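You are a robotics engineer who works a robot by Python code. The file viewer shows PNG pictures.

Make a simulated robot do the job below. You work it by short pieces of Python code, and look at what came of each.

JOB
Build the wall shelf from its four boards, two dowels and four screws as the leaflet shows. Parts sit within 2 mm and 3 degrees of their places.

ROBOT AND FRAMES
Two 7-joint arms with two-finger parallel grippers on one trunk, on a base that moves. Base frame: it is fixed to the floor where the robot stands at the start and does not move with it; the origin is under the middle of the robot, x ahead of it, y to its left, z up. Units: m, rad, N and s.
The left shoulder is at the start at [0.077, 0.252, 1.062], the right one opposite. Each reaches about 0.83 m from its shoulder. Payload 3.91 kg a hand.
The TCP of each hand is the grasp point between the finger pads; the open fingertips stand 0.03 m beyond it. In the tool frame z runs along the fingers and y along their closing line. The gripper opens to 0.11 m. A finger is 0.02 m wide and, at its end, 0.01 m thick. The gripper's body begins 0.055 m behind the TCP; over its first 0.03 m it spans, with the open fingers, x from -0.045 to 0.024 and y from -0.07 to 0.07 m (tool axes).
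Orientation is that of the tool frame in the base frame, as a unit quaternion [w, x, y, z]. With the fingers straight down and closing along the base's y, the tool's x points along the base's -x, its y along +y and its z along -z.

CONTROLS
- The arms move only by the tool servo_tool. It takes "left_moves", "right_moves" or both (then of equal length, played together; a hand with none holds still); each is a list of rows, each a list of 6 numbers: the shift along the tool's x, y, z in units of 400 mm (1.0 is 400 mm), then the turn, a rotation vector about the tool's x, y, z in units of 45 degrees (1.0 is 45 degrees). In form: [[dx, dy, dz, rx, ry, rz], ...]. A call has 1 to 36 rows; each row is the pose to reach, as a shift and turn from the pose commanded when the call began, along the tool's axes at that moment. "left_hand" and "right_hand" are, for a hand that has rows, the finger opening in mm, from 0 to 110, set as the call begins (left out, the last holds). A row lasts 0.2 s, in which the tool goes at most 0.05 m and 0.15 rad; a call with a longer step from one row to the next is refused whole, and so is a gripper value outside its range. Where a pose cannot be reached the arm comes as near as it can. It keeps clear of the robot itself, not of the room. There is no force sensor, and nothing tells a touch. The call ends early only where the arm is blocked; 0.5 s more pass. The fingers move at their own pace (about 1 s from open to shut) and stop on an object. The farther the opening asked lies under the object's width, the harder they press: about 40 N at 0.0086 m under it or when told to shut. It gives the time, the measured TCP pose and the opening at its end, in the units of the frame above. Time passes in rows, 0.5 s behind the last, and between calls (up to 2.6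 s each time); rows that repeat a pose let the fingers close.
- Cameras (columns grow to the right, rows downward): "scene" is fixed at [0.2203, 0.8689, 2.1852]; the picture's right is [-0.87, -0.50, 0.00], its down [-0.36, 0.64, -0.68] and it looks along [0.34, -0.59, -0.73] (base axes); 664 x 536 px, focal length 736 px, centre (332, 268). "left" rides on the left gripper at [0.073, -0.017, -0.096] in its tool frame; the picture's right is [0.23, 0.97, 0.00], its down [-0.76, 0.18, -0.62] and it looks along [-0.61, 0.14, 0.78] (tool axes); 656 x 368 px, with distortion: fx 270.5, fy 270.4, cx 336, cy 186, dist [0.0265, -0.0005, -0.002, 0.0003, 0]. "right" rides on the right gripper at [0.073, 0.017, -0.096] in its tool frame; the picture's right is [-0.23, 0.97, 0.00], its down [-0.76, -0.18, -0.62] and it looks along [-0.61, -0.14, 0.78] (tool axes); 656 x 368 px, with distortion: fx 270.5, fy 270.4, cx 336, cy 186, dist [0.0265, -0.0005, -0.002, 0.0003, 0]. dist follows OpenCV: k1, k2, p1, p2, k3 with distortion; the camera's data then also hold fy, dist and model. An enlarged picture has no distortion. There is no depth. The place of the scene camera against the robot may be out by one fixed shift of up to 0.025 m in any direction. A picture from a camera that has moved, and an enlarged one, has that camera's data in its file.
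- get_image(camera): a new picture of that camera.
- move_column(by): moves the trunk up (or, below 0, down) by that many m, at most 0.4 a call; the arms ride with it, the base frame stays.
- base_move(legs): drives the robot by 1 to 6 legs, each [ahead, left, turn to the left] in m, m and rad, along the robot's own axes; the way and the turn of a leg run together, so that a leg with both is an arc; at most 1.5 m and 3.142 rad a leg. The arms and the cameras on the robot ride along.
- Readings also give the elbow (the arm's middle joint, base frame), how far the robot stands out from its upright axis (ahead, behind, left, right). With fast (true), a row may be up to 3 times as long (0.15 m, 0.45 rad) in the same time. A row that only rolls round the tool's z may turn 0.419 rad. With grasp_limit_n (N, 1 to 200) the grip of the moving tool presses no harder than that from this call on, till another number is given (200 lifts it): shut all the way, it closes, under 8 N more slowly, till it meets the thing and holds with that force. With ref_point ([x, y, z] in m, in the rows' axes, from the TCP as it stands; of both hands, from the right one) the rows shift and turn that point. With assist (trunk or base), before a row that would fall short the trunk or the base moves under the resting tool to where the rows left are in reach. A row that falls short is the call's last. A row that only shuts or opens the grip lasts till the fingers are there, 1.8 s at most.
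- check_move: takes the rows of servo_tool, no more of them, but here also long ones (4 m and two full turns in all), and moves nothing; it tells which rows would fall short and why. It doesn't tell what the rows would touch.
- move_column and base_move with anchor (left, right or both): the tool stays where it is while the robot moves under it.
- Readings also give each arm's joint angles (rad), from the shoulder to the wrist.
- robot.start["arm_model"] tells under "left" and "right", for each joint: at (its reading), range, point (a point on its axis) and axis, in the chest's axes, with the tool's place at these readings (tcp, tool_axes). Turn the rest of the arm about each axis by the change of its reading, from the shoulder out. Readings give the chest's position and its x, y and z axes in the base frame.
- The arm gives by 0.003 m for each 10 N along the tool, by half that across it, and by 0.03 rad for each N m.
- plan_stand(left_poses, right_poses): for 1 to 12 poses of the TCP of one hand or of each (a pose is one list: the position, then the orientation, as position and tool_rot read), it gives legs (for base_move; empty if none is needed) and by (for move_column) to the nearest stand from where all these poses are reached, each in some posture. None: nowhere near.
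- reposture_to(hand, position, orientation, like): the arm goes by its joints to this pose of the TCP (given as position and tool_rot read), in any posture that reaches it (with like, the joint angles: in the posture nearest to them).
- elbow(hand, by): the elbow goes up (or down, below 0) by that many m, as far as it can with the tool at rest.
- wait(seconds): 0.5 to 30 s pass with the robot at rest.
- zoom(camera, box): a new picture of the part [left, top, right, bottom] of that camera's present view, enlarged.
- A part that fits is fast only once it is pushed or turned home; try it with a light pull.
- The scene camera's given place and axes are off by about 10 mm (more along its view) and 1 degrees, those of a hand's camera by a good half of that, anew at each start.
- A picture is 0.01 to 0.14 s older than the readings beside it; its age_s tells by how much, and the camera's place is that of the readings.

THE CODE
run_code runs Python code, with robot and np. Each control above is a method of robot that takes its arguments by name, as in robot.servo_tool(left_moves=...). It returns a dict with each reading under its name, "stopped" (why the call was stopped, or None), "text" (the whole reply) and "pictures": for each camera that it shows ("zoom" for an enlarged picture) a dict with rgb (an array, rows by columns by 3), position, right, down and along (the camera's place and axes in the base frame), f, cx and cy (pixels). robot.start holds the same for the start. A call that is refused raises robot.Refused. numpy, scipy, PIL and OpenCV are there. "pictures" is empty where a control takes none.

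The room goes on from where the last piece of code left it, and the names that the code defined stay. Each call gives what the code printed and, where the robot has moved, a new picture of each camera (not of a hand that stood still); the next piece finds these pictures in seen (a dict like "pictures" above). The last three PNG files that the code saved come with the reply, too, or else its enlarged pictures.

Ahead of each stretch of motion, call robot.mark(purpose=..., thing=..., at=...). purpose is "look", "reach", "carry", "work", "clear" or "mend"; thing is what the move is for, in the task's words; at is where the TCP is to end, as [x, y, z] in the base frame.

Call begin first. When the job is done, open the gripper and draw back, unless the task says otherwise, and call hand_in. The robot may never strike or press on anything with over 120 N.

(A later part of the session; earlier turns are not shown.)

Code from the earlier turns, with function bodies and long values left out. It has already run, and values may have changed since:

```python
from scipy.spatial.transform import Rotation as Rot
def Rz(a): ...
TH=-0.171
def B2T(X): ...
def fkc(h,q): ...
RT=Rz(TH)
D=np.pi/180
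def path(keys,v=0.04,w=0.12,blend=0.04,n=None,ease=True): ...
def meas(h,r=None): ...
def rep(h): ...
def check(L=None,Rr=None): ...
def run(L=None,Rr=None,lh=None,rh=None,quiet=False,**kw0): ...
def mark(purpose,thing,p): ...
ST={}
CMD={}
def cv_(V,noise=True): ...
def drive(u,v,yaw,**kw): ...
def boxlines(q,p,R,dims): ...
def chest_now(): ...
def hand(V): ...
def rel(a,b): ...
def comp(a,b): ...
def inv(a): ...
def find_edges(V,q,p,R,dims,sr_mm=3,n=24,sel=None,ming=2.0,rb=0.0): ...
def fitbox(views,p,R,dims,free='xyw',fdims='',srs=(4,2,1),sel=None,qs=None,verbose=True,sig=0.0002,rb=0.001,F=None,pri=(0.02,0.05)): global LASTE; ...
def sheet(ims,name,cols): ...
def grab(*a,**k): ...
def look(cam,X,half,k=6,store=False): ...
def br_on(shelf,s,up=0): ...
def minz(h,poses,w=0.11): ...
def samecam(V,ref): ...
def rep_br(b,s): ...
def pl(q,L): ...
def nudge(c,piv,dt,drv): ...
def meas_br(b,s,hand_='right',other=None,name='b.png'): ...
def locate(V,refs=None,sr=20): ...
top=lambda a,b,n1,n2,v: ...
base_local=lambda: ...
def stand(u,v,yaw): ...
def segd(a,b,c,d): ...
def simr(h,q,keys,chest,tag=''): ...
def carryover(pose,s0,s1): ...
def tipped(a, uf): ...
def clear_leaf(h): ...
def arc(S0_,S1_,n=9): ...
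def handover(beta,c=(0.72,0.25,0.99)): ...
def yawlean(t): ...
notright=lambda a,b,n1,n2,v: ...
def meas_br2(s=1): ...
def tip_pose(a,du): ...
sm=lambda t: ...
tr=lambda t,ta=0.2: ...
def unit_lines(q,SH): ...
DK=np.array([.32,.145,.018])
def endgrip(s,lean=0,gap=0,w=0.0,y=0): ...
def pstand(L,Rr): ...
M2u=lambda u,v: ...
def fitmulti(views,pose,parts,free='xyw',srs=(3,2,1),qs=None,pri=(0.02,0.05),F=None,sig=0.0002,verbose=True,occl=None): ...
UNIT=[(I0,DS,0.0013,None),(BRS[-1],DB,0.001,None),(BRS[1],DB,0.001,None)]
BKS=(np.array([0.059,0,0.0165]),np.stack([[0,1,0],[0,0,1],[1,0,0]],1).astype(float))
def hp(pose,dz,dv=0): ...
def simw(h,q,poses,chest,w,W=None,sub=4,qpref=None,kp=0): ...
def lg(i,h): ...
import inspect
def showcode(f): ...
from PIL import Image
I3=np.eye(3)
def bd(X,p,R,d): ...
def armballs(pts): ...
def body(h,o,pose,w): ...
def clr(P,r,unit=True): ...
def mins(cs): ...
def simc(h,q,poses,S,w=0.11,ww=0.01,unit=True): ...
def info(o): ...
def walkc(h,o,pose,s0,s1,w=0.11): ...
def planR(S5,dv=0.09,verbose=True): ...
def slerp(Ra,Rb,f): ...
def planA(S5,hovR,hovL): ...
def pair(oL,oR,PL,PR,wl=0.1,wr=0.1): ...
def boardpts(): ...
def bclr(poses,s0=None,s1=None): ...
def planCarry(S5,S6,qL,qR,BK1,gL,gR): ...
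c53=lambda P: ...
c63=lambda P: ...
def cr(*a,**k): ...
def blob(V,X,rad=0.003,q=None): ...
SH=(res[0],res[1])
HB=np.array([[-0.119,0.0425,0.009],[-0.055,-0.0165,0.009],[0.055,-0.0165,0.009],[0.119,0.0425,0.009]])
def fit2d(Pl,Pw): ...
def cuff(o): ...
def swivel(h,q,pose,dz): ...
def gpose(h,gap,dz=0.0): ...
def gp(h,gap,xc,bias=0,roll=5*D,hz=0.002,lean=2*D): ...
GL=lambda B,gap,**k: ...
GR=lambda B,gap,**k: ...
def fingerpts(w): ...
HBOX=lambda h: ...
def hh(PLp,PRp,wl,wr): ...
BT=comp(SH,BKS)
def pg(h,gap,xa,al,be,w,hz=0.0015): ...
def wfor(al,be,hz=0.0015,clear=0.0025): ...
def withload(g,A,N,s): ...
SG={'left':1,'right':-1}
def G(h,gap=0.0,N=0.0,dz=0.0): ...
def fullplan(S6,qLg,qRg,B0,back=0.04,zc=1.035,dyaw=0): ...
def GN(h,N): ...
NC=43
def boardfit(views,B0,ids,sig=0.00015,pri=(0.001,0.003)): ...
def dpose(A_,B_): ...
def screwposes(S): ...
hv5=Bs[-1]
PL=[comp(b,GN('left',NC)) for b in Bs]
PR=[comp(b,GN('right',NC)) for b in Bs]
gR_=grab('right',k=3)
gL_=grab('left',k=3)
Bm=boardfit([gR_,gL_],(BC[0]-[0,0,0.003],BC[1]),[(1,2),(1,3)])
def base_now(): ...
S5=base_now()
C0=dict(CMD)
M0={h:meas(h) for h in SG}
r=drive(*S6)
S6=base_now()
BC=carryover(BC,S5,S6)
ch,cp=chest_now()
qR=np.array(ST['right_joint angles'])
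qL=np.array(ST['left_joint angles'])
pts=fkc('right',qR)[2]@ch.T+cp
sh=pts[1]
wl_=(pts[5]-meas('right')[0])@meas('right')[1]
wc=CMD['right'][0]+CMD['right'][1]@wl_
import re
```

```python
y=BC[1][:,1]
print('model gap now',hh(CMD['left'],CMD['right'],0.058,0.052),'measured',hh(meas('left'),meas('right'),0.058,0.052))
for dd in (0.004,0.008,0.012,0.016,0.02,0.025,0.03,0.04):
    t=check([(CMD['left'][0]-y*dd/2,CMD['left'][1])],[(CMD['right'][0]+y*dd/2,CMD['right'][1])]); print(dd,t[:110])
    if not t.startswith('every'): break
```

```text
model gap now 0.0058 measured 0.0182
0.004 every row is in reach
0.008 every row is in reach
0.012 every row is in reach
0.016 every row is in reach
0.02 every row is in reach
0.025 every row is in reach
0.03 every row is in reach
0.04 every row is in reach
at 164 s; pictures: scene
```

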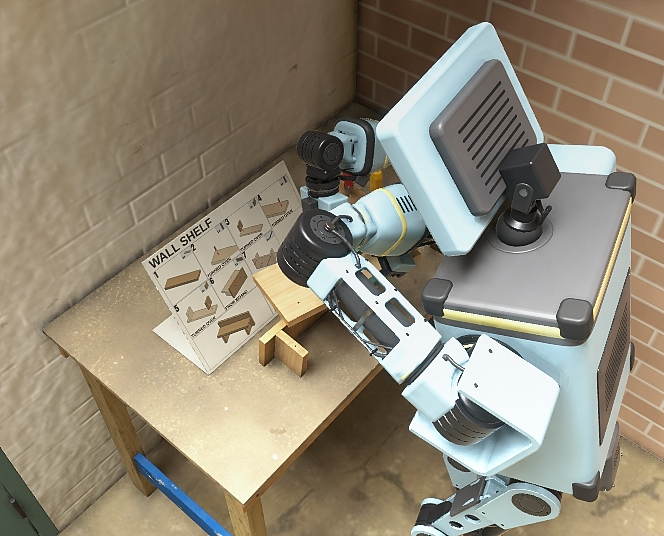

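```python
for az in (15,-15,-45,-75):
    d=RT@np.array([np.cos(az*D),np.sin(az*D),-0.35]); d/=np.linalg.norm(d)
    Rn=Rz((az-10)*D)@Rot.from_rotvec(RT@np.array([np.sin(10*D),-np.cos(10*D),0])*40*D).as_matrix()@CMD['right'][1]
    rs=[0.50,0.58]+list(np.arange(0.618,0.650,0.001))
    rows=[(sh+x*d-Rn@wl_,Rn) for x in rs]
    M=comp(meas('right'),rel(CMD['right'],rows[15])); ex=((M[0]+M[1]@wl_)-(rows[15][0]+Rn@wl_))@d
    t=check(None,rows); m=re.search(r'row (\d+)',t)
    print(az,'extra if rebased %.1f'%(ex*1e3),round(rs[int(m.group(1))-1],4) if m else None,t[:150])
```

```text
15 extra if rebased 6.9 0.642 right hand would fall short: row 27, 28, 29, 30, 31, 32, 33, 34, 35 (row 27: the arm is stretched; short by 0.003 m and 0.0 rad; the last pose is in r
-15 extra if rebased 2.6 0.644 right hand would fall short: row 29, 30, 31, 32, 33, 34, 35 (row 29: the arm is stretched; short by 0.003 m and 0.0 rad; the last pose is in reach wit
-45 extra if rebased -1.6 0.646 right hand would fall short: row 31, 32, 33, 34, 35 (row 31: the arm is stretched; short by 0.003 m and 0.0 rad; the last pose is in reach with the tr
-75 extra if rebased -4.6 0.643 right hand would fall short: row 28, 29, 30, 31, 32, 33, 34, 35 (row 28: joint 1, 3 at its end (1 is at the shoulder); short by 0.003 m and 0.0 rad; t
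at 164 s; pictures: scene
```

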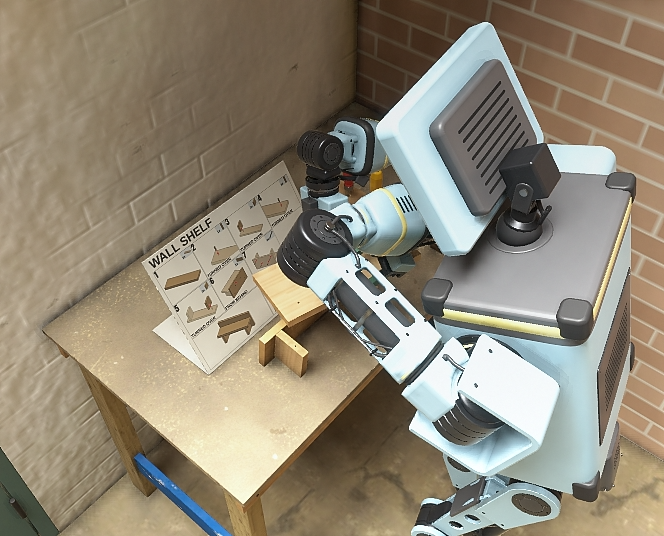

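```python
# rigid move of the walk, from the two TCPs
a0=np.array([M0[h][0] for h in SG]); a1=np.array([meas(h)[0] for h in SG])
dth=np.mean([Rot.from_matrix(meas(h)[1]@M0[h][1].T).as_rotvec()[2] for h in SG]); print(dth,S6[2]-S5[2])
Wk=(a1.mean(0)-Rz(dth)@a0.mean(0),Rz(dth))
for h in SG: CMD[h]=comp(Wk,C0[h]); rep(h)
BC=comp(Wk,hv5)
OFF=rel(hv5,Bm)      # real board in the commanded board frame
print(OFF[0]*1e3)
def cmdfor(B): return comp(B,inv(OFF))
H1=cmdfor((BT[0]+0.015*BT[1][:,2],BT[1]))
Bs=path([BC,(H1[0]+[0,0,0.04],slerp(BC[1],H1[1],0.9)),H1],v=0.022,w=0.06)
def hands(Bs,N=NC,ex=0.0):
    return [[comp(b,(GN(h,N)[0]-[0,SG[h]*ex,0],GN(h,N)[1])) for b in Bs] for h in ('left','right')]
PL,PR=hands(Bs,ex=0.0015)
oL,c=simc('left',qL,[comp(b,G('left')) for b in Bs],S6,0.058,ww=0); print(len(Bs),info(oL),c)
oR,c2=simc('right',qR,[comp(b,G('right')) for b in Bs],S6,0.052,ww=0); print(info(oR),c2); print(bclr([comp(b,OFF) for b in Bs]))
t=check(PL,PR); print(t)
if t.startswith('every'):
    mark('carry','back board',PR[-1][0]); r=run(PL,PR); BC=H1
```

```text
0.7665178029102684 0.7649999999999999
left T [0.6545 0.0936 1.0691] err mm [-9.5  2.4 -0.9] deg [0.52 2.16 0.71] w 0.0607 q [2.22, -0.182, -1.812, 1.95, -1.726, 1.733, -0.133] elb [0.6  0.3  1.33]
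right T [0.7664 0.0774 1.0698] err mm [10.2 -3.   0.2] deg [-0.79 -1.97 -1.09] w 0.0549 q [1.56, 0.51, -1.093, 1.712, 1.672, -1.758, 0.131] elb [ 0.72  -0.238  1.147]
[ 1.7452 -0.4054 -2.3034]
9 q [ 1.97 -0.36 -2.09  1.61 -1.86  1.69  0.12] elb [0.61  0.245 1.246] reach 0.487 err 0.0000 limmargin 0.05 {'block': 0.199, 'rack': 0.258, 'screws': 0.261, 'yel': 0.214, 'red': 0.28, 'leaf': 0.165, 'wall': 0.534, 'unit': 0.043}
q [ 1.49  0.38 -1.24  1.46  1.43 -1.63 -0.35] elb [ 0.718 -0.204  1.118] reach 0.517 err 0.0000 limmargin 0.25 {'block': 0.191, 'rack': 0.228, 'screws': 0.211, 'yel': 0.106, 'red': 0.171, 'leaf': 0.072, 'wall': 0.314, 'unit': 0.038}
{'block': 0.15, 'rack': 0.235, 'screws': 0.245, 'yel': 0.163, 'red': 0.195, 'leaf': 0.081, 'wall': 0.555, 'unit': 0.015}
every row is in reach
left T [0.7025 0.0851 0.9486] err mm [-9.3 -2.3 -1.6] deg [-0.18  2.19  0.51] w 0.0609 q [1.855, -0.307, -1.998, 1.6, -2.002, 1.81, 0.052] elb [0.614 0.265 1.208]
right T [0.8113 0.1009 0.9643] err mm [11.9 -2.   2.3] deg [ 0.13 -2.33 -1.03] w 0.0552 q [1.473, 0.401, -1.225, 1.482, 1.429, -1.637, -0.34] elb [ 0.717 -0.205  1.115]
at 166 s; pictures: scene, right, left
```

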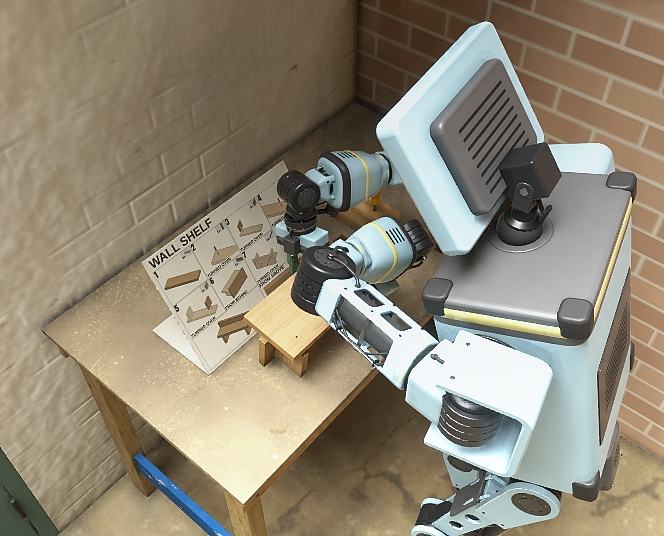

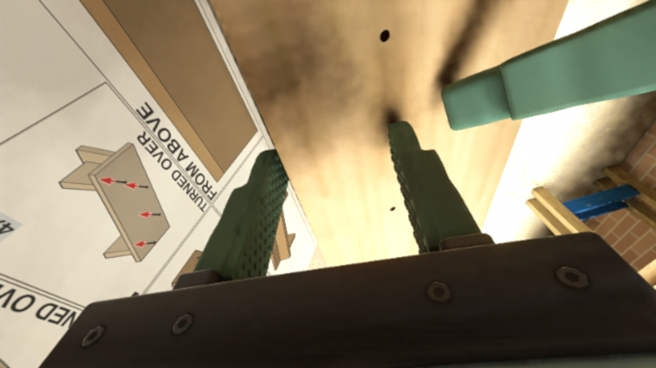

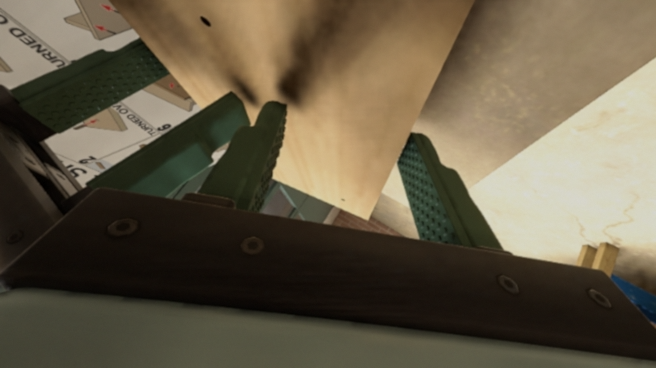

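```python
XE=BT[0]+BT[1]@np.array([0.12,0,-0.03])
sV=look('scene',XE,0.14,k=6); gR_=grab('right',k=4); gL_=grab('left',k=4)
Bg=comp(BC,OFF)
Bm=boardfit([gR_,gL_],Bg,[(1,2),(1,3)]); print('hands',dpose(Bm,BT))
res=fitbox([sV],Bm[0],Bm[1],DK,free='xyw',rb=0.0,srs=(4,2,1),F=Bm[1]); Bsn=(res[0],res[1]); print('scene',dpose(Bsn,BT))
q=cv_(sV)
im=cr(sV,XE,0.13,1100,lines=list(boxlines(q,Bsn[0],Bsn[1],DK))+list(unit_lines(q,SH)),pts=[Bsn[0]+Bsn[1]@h for h in HB]); Image.fromarray(im).save('a.png')
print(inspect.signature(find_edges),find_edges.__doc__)
```

```text
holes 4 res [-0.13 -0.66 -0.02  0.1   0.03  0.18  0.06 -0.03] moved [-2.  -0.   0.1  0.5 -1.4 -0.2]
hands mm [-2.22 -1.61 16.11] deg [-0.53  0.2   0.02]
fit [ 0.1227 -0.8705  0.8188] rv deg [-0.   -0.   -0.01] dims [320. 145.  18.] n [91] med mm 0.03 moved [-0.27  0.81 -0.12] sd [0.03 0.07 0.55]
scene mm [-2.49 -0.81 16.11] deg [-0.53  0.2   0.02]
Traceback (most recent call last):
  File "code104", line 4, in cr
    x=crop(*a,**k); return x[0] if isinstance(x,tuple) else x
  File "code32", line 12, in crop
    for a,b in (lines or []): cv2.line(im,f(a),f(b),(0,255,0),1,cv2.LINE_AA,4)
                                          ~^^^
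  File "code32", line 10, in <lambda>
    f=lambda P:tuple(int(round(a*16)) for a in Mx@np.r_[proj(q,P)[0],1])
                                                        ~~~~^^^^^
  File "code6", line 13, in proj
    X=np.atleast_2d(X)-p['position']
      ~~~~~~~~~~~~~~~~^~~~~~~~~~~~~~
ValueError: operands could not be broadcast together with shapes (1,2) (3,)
at 166 s; pictures: 1688_zoom.png, 1689_zoom.png, 1690_zoom.png
```

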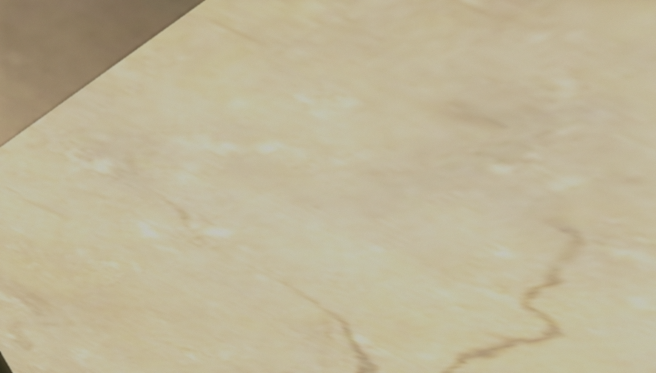

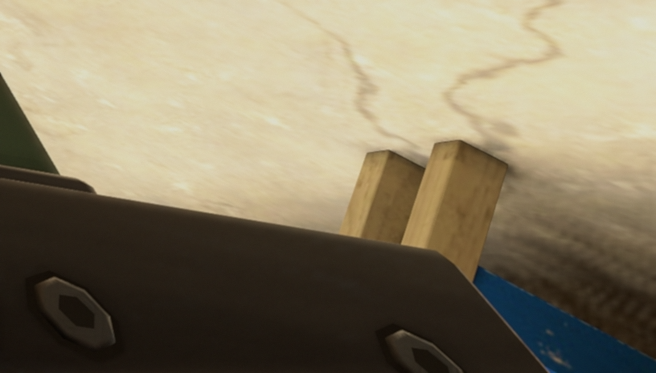

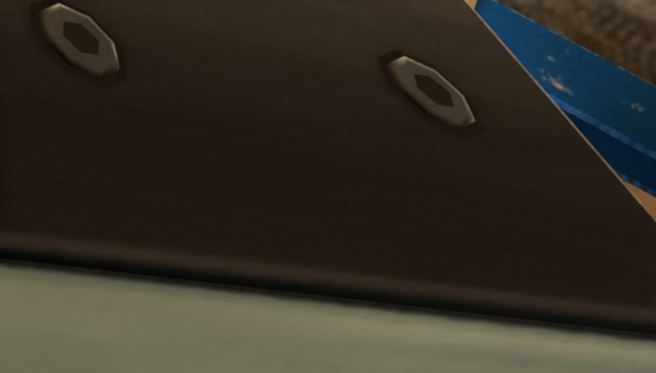

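```python
def seg3(p,R,d):
    c=[p+R@(np.array([i,j,k])*d/2) for i in (-1,1) for j in (-1,1) for k in (-1,1)]
    return [(c[a],c[b]) for a in range(8) for b in range(a+1,8) if bin(a^b).count('1')==1]
Bnow=(Bm[0]*0.3+Bsn[0]*0.7,Bm[1]); OFF=rel(BC,Bnow)
H2=cmdfor((BT[0]+0.0003*BT[1][:,2],BT[1]@Rz(-0.45*D)))
NP=20
PL=path([CMD['left'],comp(H2,GN('left',NP))],n=5); PR=path([CMD['right'],comp(H2,GN('right',NP))],n=5)
mark('carry','back board',PR[-1][0]); r=run(PL,PR); BC=H2
def measure_board(B0,name='a.png'):
    global sV,gR_,gL_
    sV=look('scene',XE,0.14,k=6); gR_=grab('right',k=3); gL_=grab('left',k=3)
    Bm=boardfit([gR_,gL_],B0,[(1,2),(1,3)]); print('hands',dpose(Bm,BT))
    B1=(Bm[0]-BT[1][:,2]*((Bm[0]-BT[0])@BT[1][:,2]),BT[1])
    res=fitbox([sV],B1[0],B1[1],DK,free='xyw',rb=0.0,srs=(4,2,1),F=BT[1],verbose=False); Bs_=(res[0],res[1]); print('scene, if seated',dpose(Bs_,BT))
    L=seg3(*Bs_,DK)+[s for l,d,_,_ in UNIT for s in seg3(*comp(SH,l),d)]
    ims=[cr(sV,XE,0.11,700),cr(sV,XE,0.11,700,lines=L,pts=[Bs_[0]+Bs_[1]@h for h in HB])]; sheet(ims,name,2)
    return Bm,Bs_
Bm,Bsn=measure_board(BT)
```

```text
left T [0.7036 0.089  0.9331] err mm [-2.1 -0.5  0.6] deg [-0.26  0.88 -0.02] w 0.0591 q [1.827, -0.307, -2.028, 1.583, -2.019, 1.789, 0.052] elb [0.618 0.263 1.206]
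right T [0.8134 0.1035 0.9489] err mm [ 5.8 -1.1  2.1] deg [ 0.14 -1.03 -0.2 ] w 0.0531 q [1.45, 0.386, -1.236, 1.442, 1.415, -1.609, -0.37] elb [ 0.715 -0.202  1.108]
numpy/_core/fromnumeric.py:3860: RuntimeWarning: Mean of empty slice.
  return _methods._mean(a, axis=axis, dtype=dtype,
numpy/_core/_methods.py:144: RuntimeWarning: invalid value encountered in scalar divide
  ret = ret.dtype.type(ret / rcount)
holes 2 res [-1.07 -0.05  0.03  0.18] moved [ 4.7  0.2  0.1 -1.2  7.5 -0.1]
hands mm [ 0.41 -1.13  0.63] deg [ 0.26  0.13 -0.07]
scene, if seated mm [ 1.1   0.28 -0.  ] deg [-0.    0.    0.01]
at 167 s; pictures: scene, right, left, a.png
```

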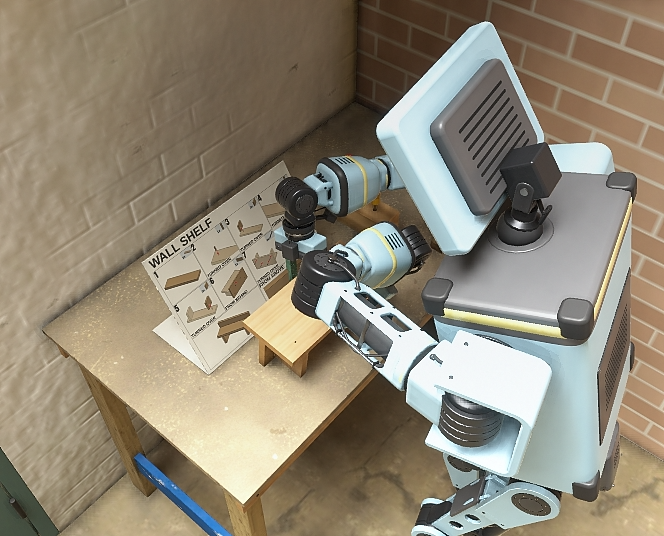

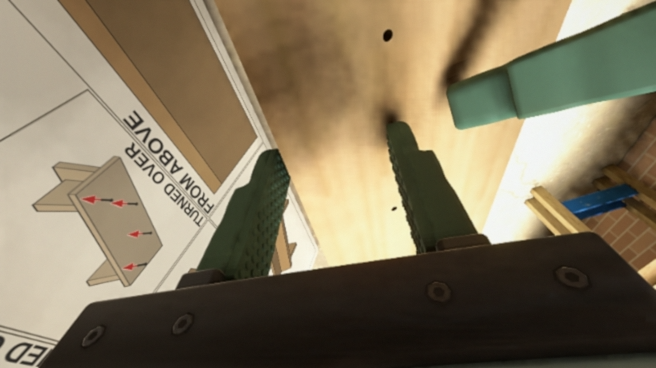

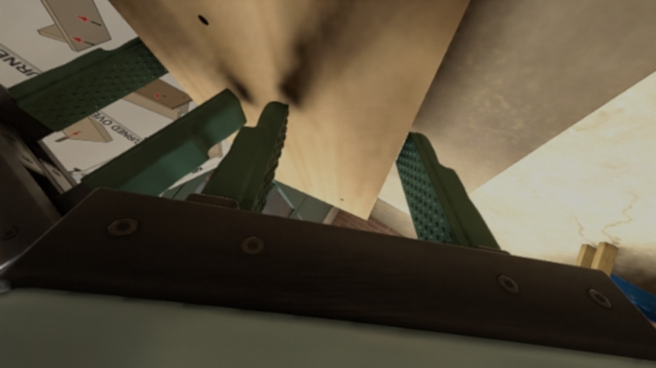

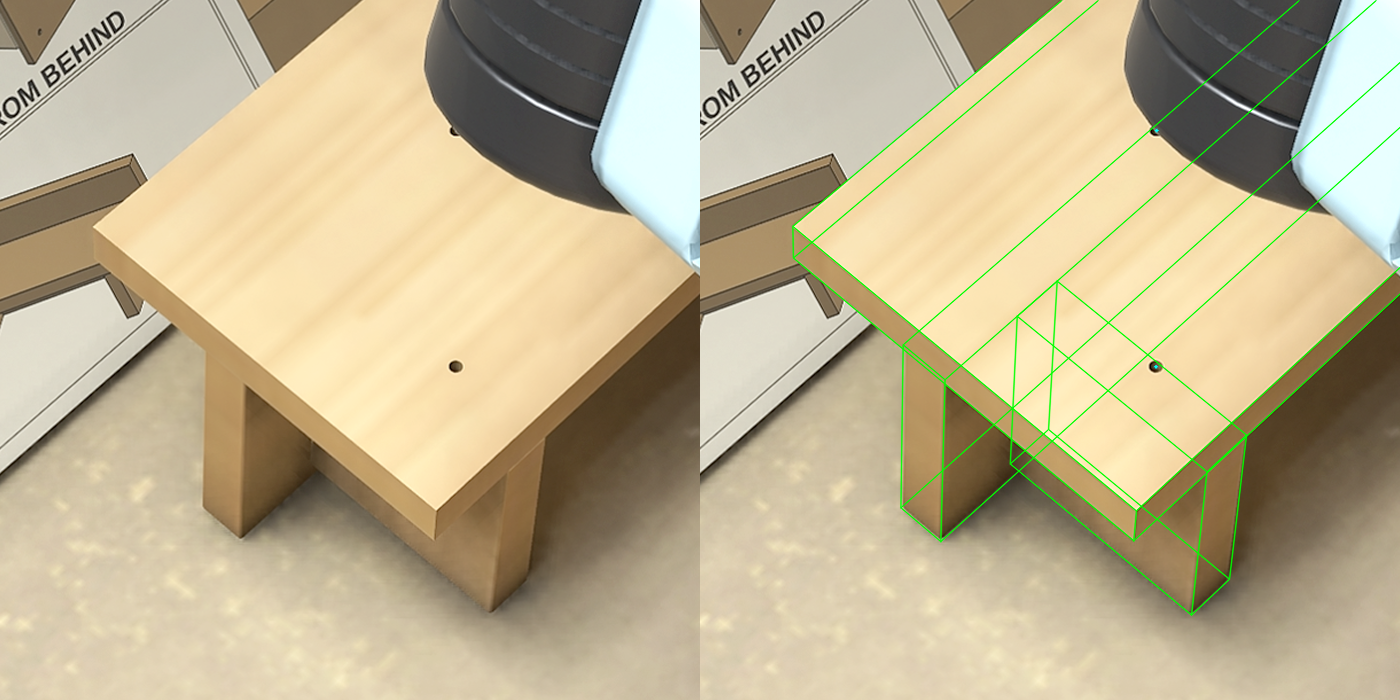

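```python
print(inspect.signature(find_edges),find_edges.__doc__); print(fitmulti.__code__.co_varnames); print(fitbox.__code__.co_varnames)
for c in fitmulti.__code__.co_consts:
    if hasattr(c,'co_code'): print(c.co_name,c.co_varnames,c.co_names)
def hidden(X,cam,boxes):
    for p,R,d in boxes:
        a=(X-p)@R; b=(cam-p)@R; t=np.linspace(0.0005,0.3,600)[:,None]*(b-a)/np.linalg.norm(b-a)
        if (np.abs(a+t)<d/2-1e-4).all(1).any(): return True
    return False
def unit_vs_scene(V):
    parts=list(UNIT)+[(rel(SH,Bsn),DK,0.0,lambda *a,**k:False)]
    return fitmulti([V],SH,parts,free='xyw',pri=(0.02,0.0005))
try:
    ru=unit_vs_scene(sV); SHs=(ru[0],ru[1]); print('unit in scene vs SH',dpose(comp(SHs,BKS),BT)); print('board vs unit',dpose(Bsn,comp(SHs,BKS)))
except Exception as e:
    import traceback; traceback.print_exc()
XL=BT[0]+BT[1]@np.array([0.16,-0.0165,-0.009]); XB=BT[0]+BT[1]@np.array([0.119,0.0725,-0.009])
sheet([cr(sV,XL,0.022,600),cr(sV,XB,0.022,600)],'a.png',2)
```

```text
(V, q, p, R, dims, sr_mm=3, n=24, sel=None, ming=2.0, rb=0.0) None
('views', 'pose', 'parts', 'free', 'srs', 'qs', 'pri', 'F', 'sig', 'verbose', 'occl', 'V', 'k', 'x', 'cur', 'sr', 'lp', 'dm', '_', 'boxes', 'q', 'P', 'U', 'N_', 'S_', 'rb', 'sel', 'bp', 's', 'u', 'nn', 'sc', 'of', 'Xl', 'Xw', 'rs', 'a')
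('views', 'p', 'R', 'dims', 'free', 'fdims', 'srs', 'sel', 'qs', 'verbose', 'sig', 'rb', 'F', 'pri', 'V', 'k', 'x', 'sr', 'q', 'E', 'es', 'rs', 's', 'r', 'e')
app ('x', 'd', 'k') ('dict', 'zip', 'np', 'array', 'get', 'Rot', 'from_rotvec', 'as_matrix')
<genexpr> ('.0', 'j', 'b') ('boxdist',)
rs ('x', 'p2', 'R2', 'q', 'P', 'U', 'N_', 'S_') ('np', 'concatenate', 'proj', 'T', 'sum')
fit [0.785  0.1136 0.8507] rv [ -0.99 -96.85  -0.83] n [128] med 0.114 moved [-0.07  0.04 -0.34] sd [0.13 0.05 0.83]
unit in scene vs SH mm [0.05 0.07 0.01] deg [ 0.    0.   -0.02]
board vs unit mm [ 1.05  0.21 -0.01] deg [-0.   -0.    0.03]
at 167 s; pictures: a.png
```

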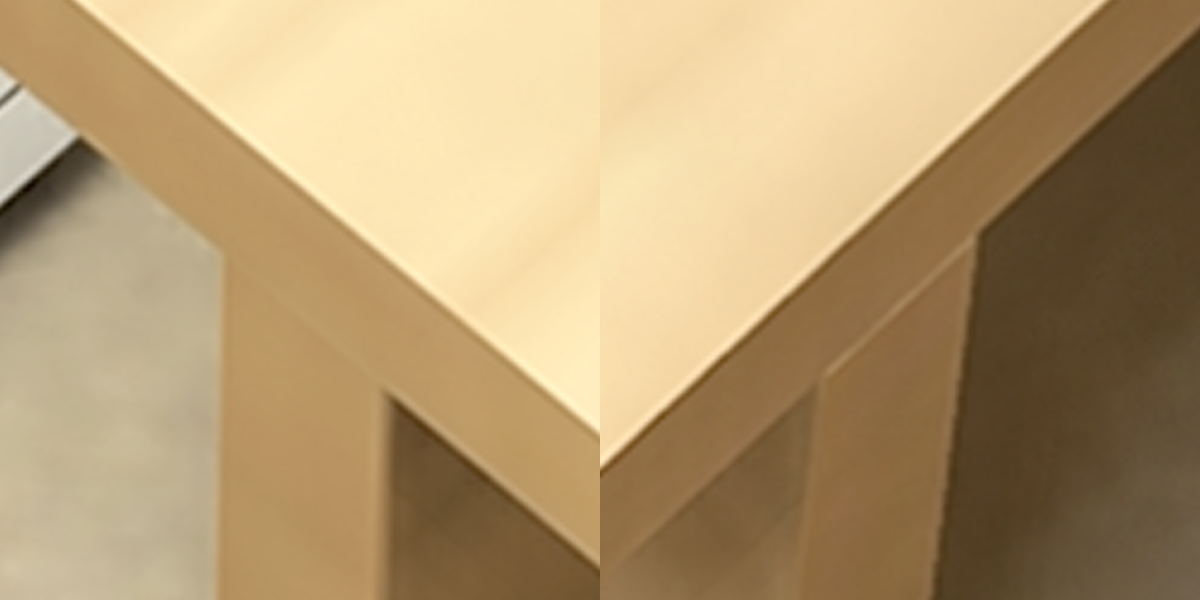

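```python
H3=comp(BC,(np.array([-0.0015,-0.0003,-0.0010]),Rz(-0.1*D)))
NP=6
PL=path([CMD['left'],comp(H3,GN('left',NP))],n=3); PR=path([CMD['right'],comp(H3,GN('right',NP))],n=3)
mark('carry','back board',PR[-1][0]); r=run(PL,PR); BC=H3
Bm,Bsn=measure_board(BT)
ru=unit_vs_scene(sV); SHs=(ru[0],ru[1]); print('unit in scene vs SH',dpose(comp(SHs,BKS),BT)); print('board vs unit',dpose(Bsn,comp(SHs,BKS)))
```

```text
left T [0.7027 0.0868 0.9315] err mm [-0.1 -1.   1.3] deg [-0.04  0.45  0.13] w 0.0589 q [1.794, -0.302, -2.002, 1.569, -2.047, 1.824, 0.037] elb [0.613 0.268 1.192]
right T [0.8128 0.102  0.946 ] err mm [ 1.4 -0.9 -0.3] deg [ 0.14 -0.3   0.03] w 0.0522 q [1.45, 0.391, -1.236, 1.45, 1.412, -1.607, -0.368] elb [ 0.712 -0.204  1.105]
holes 4 res [ 0.05  0.01 -2.07  0.31 -0.02 -0.15  0.34  0.02] moved [-3.1  0.5  0.3  0.1 -0.7 -1.3]
hands mm [-0.26  0.53  0.63] deg [0.06 0.06 0.26]
scene, if seated mm [ 0.2   0.73 -0.  ] deg [0.   0.   0.33]
fit [0.7845 0.1136 0.8507] rv [ -1.11 -96.85  -0.94] n [129] med 0.122 moved [-0.51 -0.02 -2.89] sd [0.24 0.06 1.57]
unit in scene vs SH mm [0.04 0.5  0.06] deg [ 0.    0.02 -0.16]
board vs unit mm [ 0.16  0.23 -0.06] deg [-0.   -0.02  0.49]
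at 169 s; pictures: scene, a.png
```

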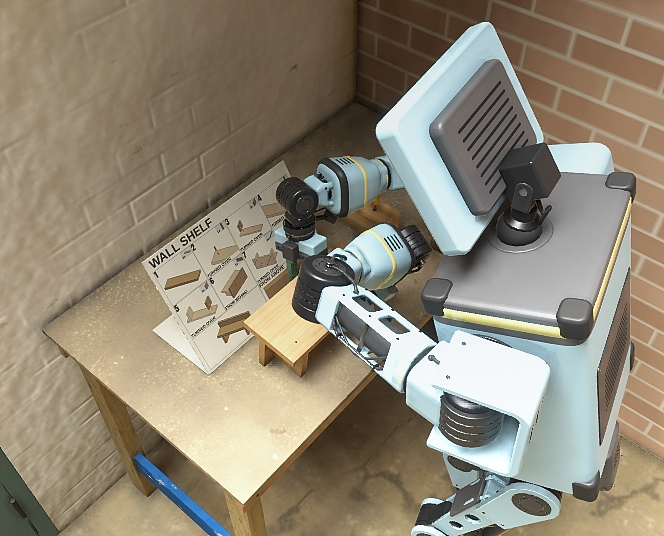

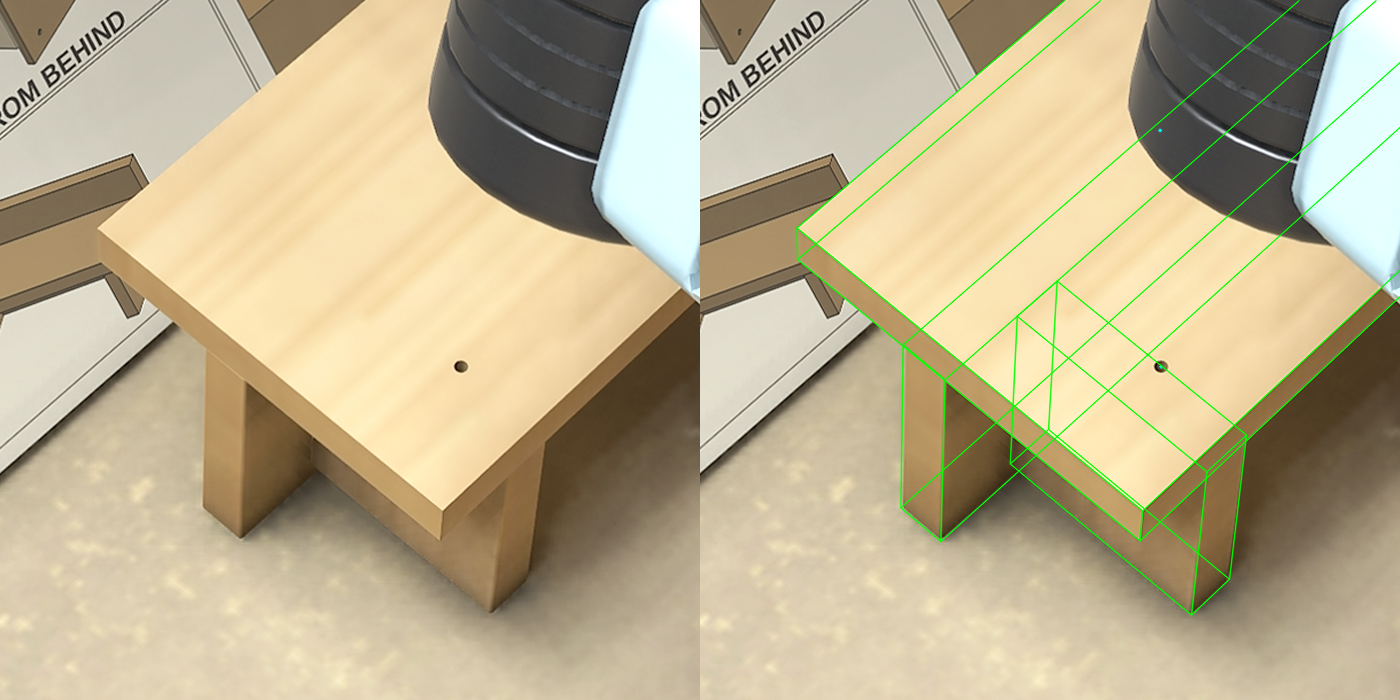

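```python
H4=comp(BC,(np.array([-0.0002,-0.0008,0.0002]),Rz(-0.48*D)))
PL=path([CMD['left'],comp(H4,GN('left',NP))],n=2); PR=path([CMD['right'],comp(H4,GN('right',NP))],n=2)
mark('carry','back board',PR[-1][0]); r=run(PL,PR); BC=H4
Bm,Bsn=measure_board(BT)
ru=unit_vs_scene(sV); SHs=(ru[0],ru[1]); print('unit in scene vs SH',dpose(comp(SHs,BKS),BT))
```

```text
left T [0.7026 0.088  0.9303] err mm [-0.7  0.  -0.2] deg [-0.06  0.33  0.13] w 0.0586 q [1.796, -0.3, -2.004, 1.573, -2.051, 1.822, 0.031] elb [0.616 0.266 1.192]
right T [0.8149 0.1029 0.9465] err mm [ 2.8  0.7 -0. ] deg [ 0.02 -0.26 -0.06] w 0.052 q [1.45, 0.391, -1.234, 1.445, 1.412, -1.609, -0.361] elb [ 0.712 -0.204  1.105]
holes 3 res [ 0.06 -0.14 -3.45  1.94  0.13  0.07] moved [ 2.8 -0.  -0.2 -0.   3.6  0.4]
hands mm [ 1.27 -0.34 -0.95] deg [ 0.06  0.11 -0.23]
scene, if seated mm [ 0.23 -0.14 -0.  ] deg [-0.    0.   -0.26]
fit [0.7847 0.1136 0.8507] rv [ -1.04 -96.85  -0.88] n [132] med 0.103 moved [-0.31  0.01 -1.52] sd [0.21 0.06 1.41]
unit in scene vs SH mm [0.04 0.31 0.04] deg [ 0.    0.01 -0.09]
at 169 s; pictures: scene, a.png
```

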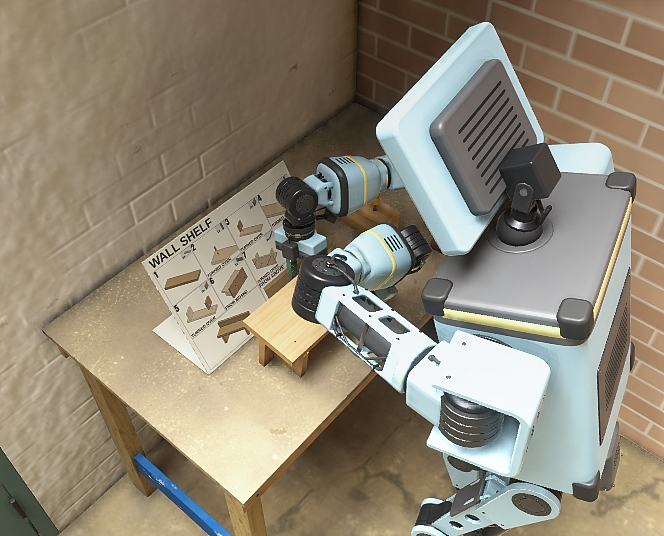

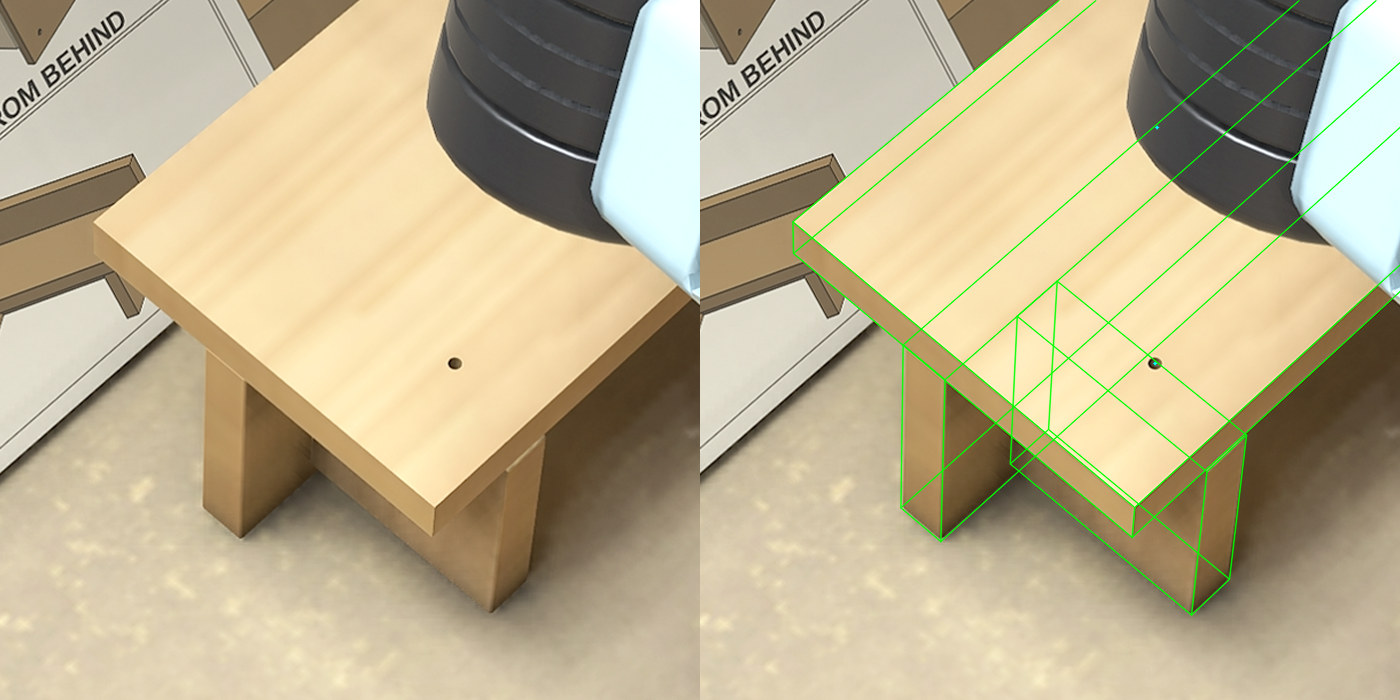

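```python
H5=comp(BC,(np.array([-0.0003,0.0,-0.0008]),Rz(0.1*D)))
def GO(h,gap):
    g=GN(h,0); return (g[0]+[0,SG[h]*gap,0.25*gap],g[1])
P={h:[comp(H5,GN(h,NP)),comp(H5,GN(h,2)),comp(H5,GO(h,0.001)),comp(H5,GO(h,0.004))] for h in SG}
mark('clear','back board',P['right'][-1][0]); r=run(P['left'],P['right']); BC=H5
def scene_board(name='a.png'):
    global sV
    sV=look('scene',XE,0.16,k=6)
    res=fitbox([sV],Bsn[0],Bsn[1],DK,free='xyw',rb=0.0,srs=(3,2,1),F=BT[1],verbose=False); Bs_=(res[0],res[1]); print('scene',dpose(Bs_,BT))
    ru=unit_vs_scene(sV); SHs=(ru[0],ru[1]); print('unit at left end',dpose(comp(comp(SHs,BKS),(np.array([0.14,0,0]),I3)),comp(BT,(np.array([0.14,0,0]),I3))))
    L=seg3(*Bs_,DK)+[s for l,d,_,_ in UNIT for s in seg3(*comp(SH,l),d)]
    ims=[cr(sV,XE,0.11,700),cr(sV,XE,0.11,700,lines=L,pts=[Bs_[0]+Bs_[1]@h for h in HB])]; sheet(ims,name,2)
    return Bs_
Bsn=scene_board()
```

```text
left T [0.6985 0.089  0.9299] err mm [0.6 1.4 0.3] deg [ 0.29 -0.02 -0.06] w 0.0582 q [1.792, -0.3, -2.007, 1.587, -2.051, 1.829, 0.045] elb [0.613 0.268 1.19 ]
right T [0.8188 0.1018 0.9471] err mm [ 1.3 -0.  -0.3] deg [-0.09 -0.06  0.06] w 0.0515 q [1.456, 0.386, -1.232, 1.426, 1.412, -1.609, -0.38] elb [ 0.717 -0.201  1.105]
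scene mm [ 0.25 -0.07 -0.  ] deg [-0.   -0.   -0.32]
fit [0.7848 0.1137 0.8507] rv [ -0.98 -96.85  -0.82] n [132] med 0.124 moved [-0.19  0.05 -0.14] sd [0.1  0.06 0.53]
unit at left end mm [0.05 0.17 0.02] deg [ 0.    0.   -0.01]
at 171 s; pictures: scene, right, left, a.png
```

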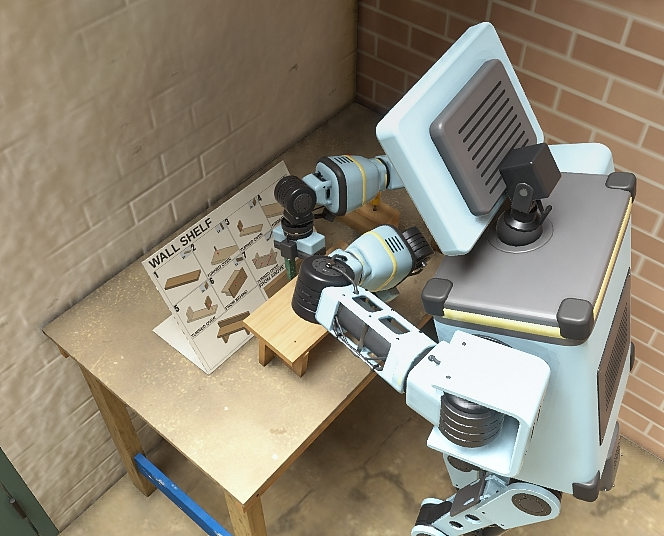

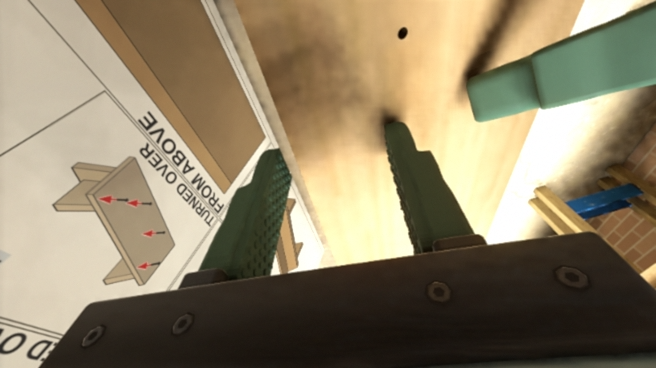

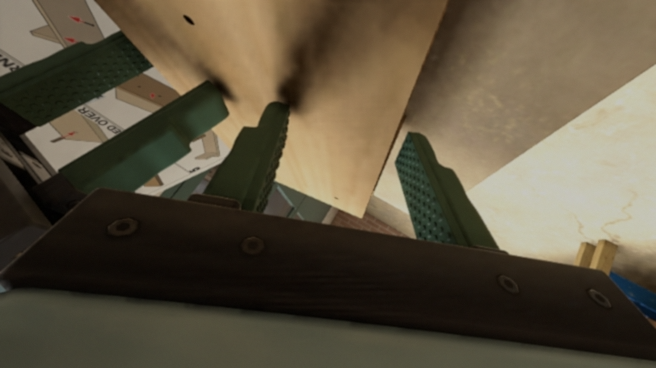

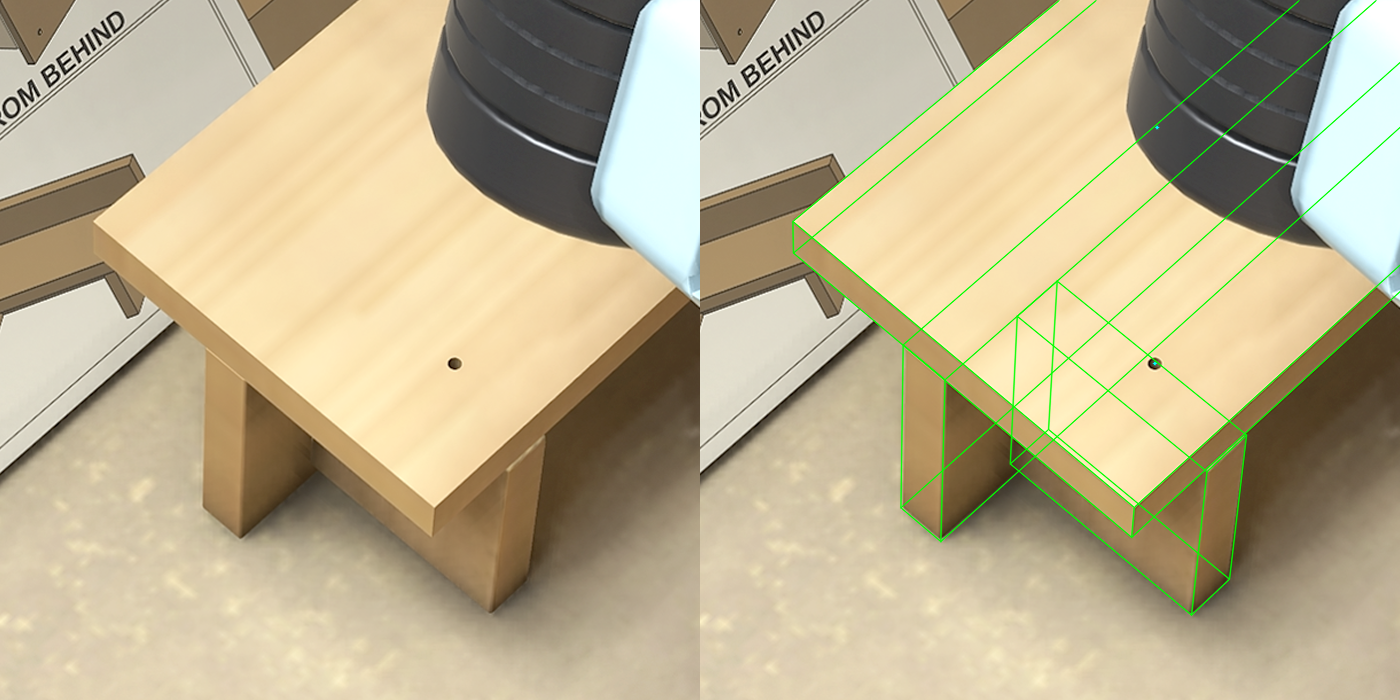

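```python
H6=comp(BC,(np.array([-0.0006,0.00015,0.0004]),Rz(0.36*D)))
P={h:[comp(H5,GO(h,0.001)),comp(H5,GN(h,NP)),comp(H5,GN(h,NP)),comp(H6,GN(h,NP))] for h in SG}
mark('carry','back board',P['right'][-1][0]); r=run(P['left'],P['right']); BC=H6
Bsn=scene_board()
```

```text
left T [0.7031 0.0875 0.9293] err mm [-0.3  0.8 -0.8] deg [-0.1   0.21 -0.22] w 0.0586 q [1.794, -0.302, -2.005, 1.569, -2.051, 1.82, 0.035] elb [0.612 0.267 1.193]
right T [0.8147 0.1004 0.9464] err mm [ 2.6 -1.4  0.3] deg [ 0.12 -0.27 -0.2 ] w 0.0521 q [1.449, 0.393, -1.232, 1.449, 1.41, -1.609, -0.368] elb [ 0.712 -0.205  1.105]
scene mm [-0.58  0.07 -0.  ] deg [-0.   -0.    0.24]
fit [0.7848 0.1137 0.8507] rv [ -0.97 -96.85  -0.82] n [132] med 0.137 moved [-0.19  0.05 -0.12] sd [0.1  0.06 0.52]
unit at left end mm [0.05 0.17 0.02] deg [ 0.    0.   -0.01]
at 172 s; pictures: scene, right, left, a.png
```

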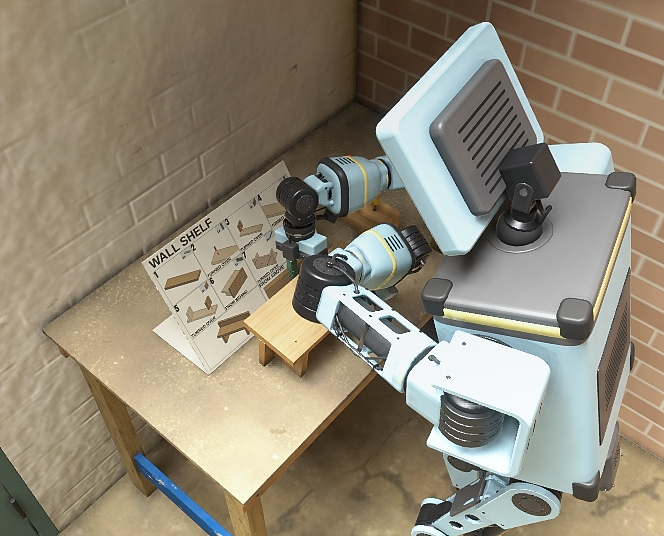

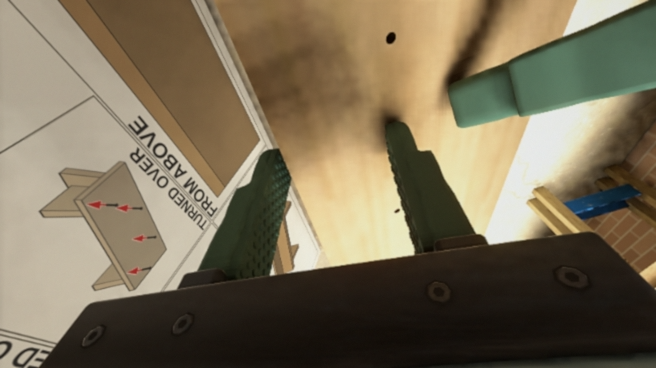

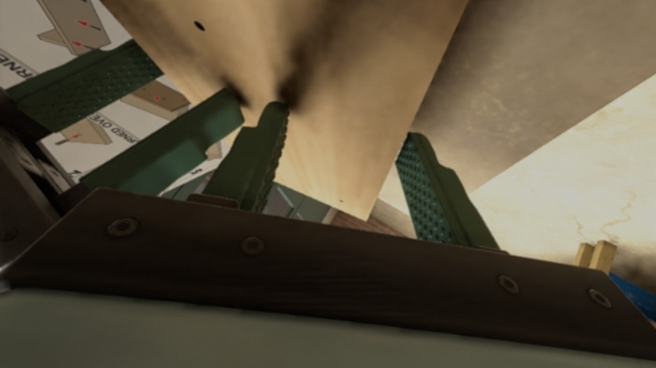

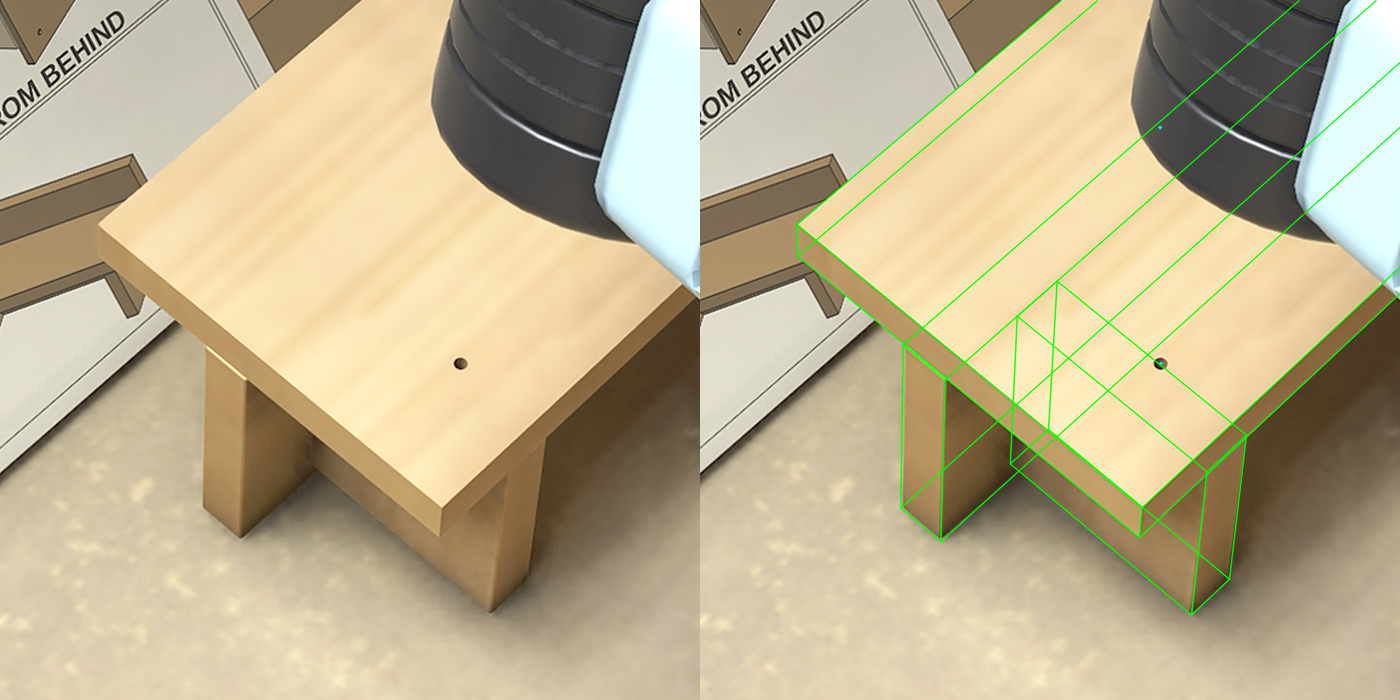

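```python
H7=comp(BC,(np.array([0.0002,0.0,-0.0005]),Rz(-0.1*D)))
P={h:[comp(H7,GN(h,NP)),comp(H7,GN(h,2)),comp(H7,GO(h,0.001)),comp(H7,GO(h,0.004))] for h in SG}
mark('clear','back board',P['right'][-1][0]); r=run(P['left'],P['right']); BC=H7
Bsn=scene_board()
```

```text
left T [0.6988 0.088  0.9301] err mm [0.9 1.1 0.6] deg [-0.05 -0.09 -0.17] w 0.0583 q [1.792, -0.3, -2.004, 1.581, -2.049, 1.826, 0.047] elb [0.615 0.265 1.191]
right T [0.8193 0.1023 0.9463] err mm [ 1.9  0.6 -1. ] deg [0.02 0.17 0.07] w 0.0516 q [1.452, 0.384, -1.23, 1.424, 1.41, -1.611, -0.386] elb [ 0.718 -0.203  1.108]
scene mm [-0.55  0.24 -0.  ] deg [-0.   -0.    0.17]
fit [0.7849 0.1136 0.8507] rv [ -0.98 -96.85  -0.82] n [130] med 0.128 moved [-0.16  0.04 -0.17] sd [0.1  0.06 0.56]
unit at left end mm [0.05 0.14 0.02] deg [ 0.    0.   -0.01]
at 173 s; pictures: scene, right, left, a.png
```

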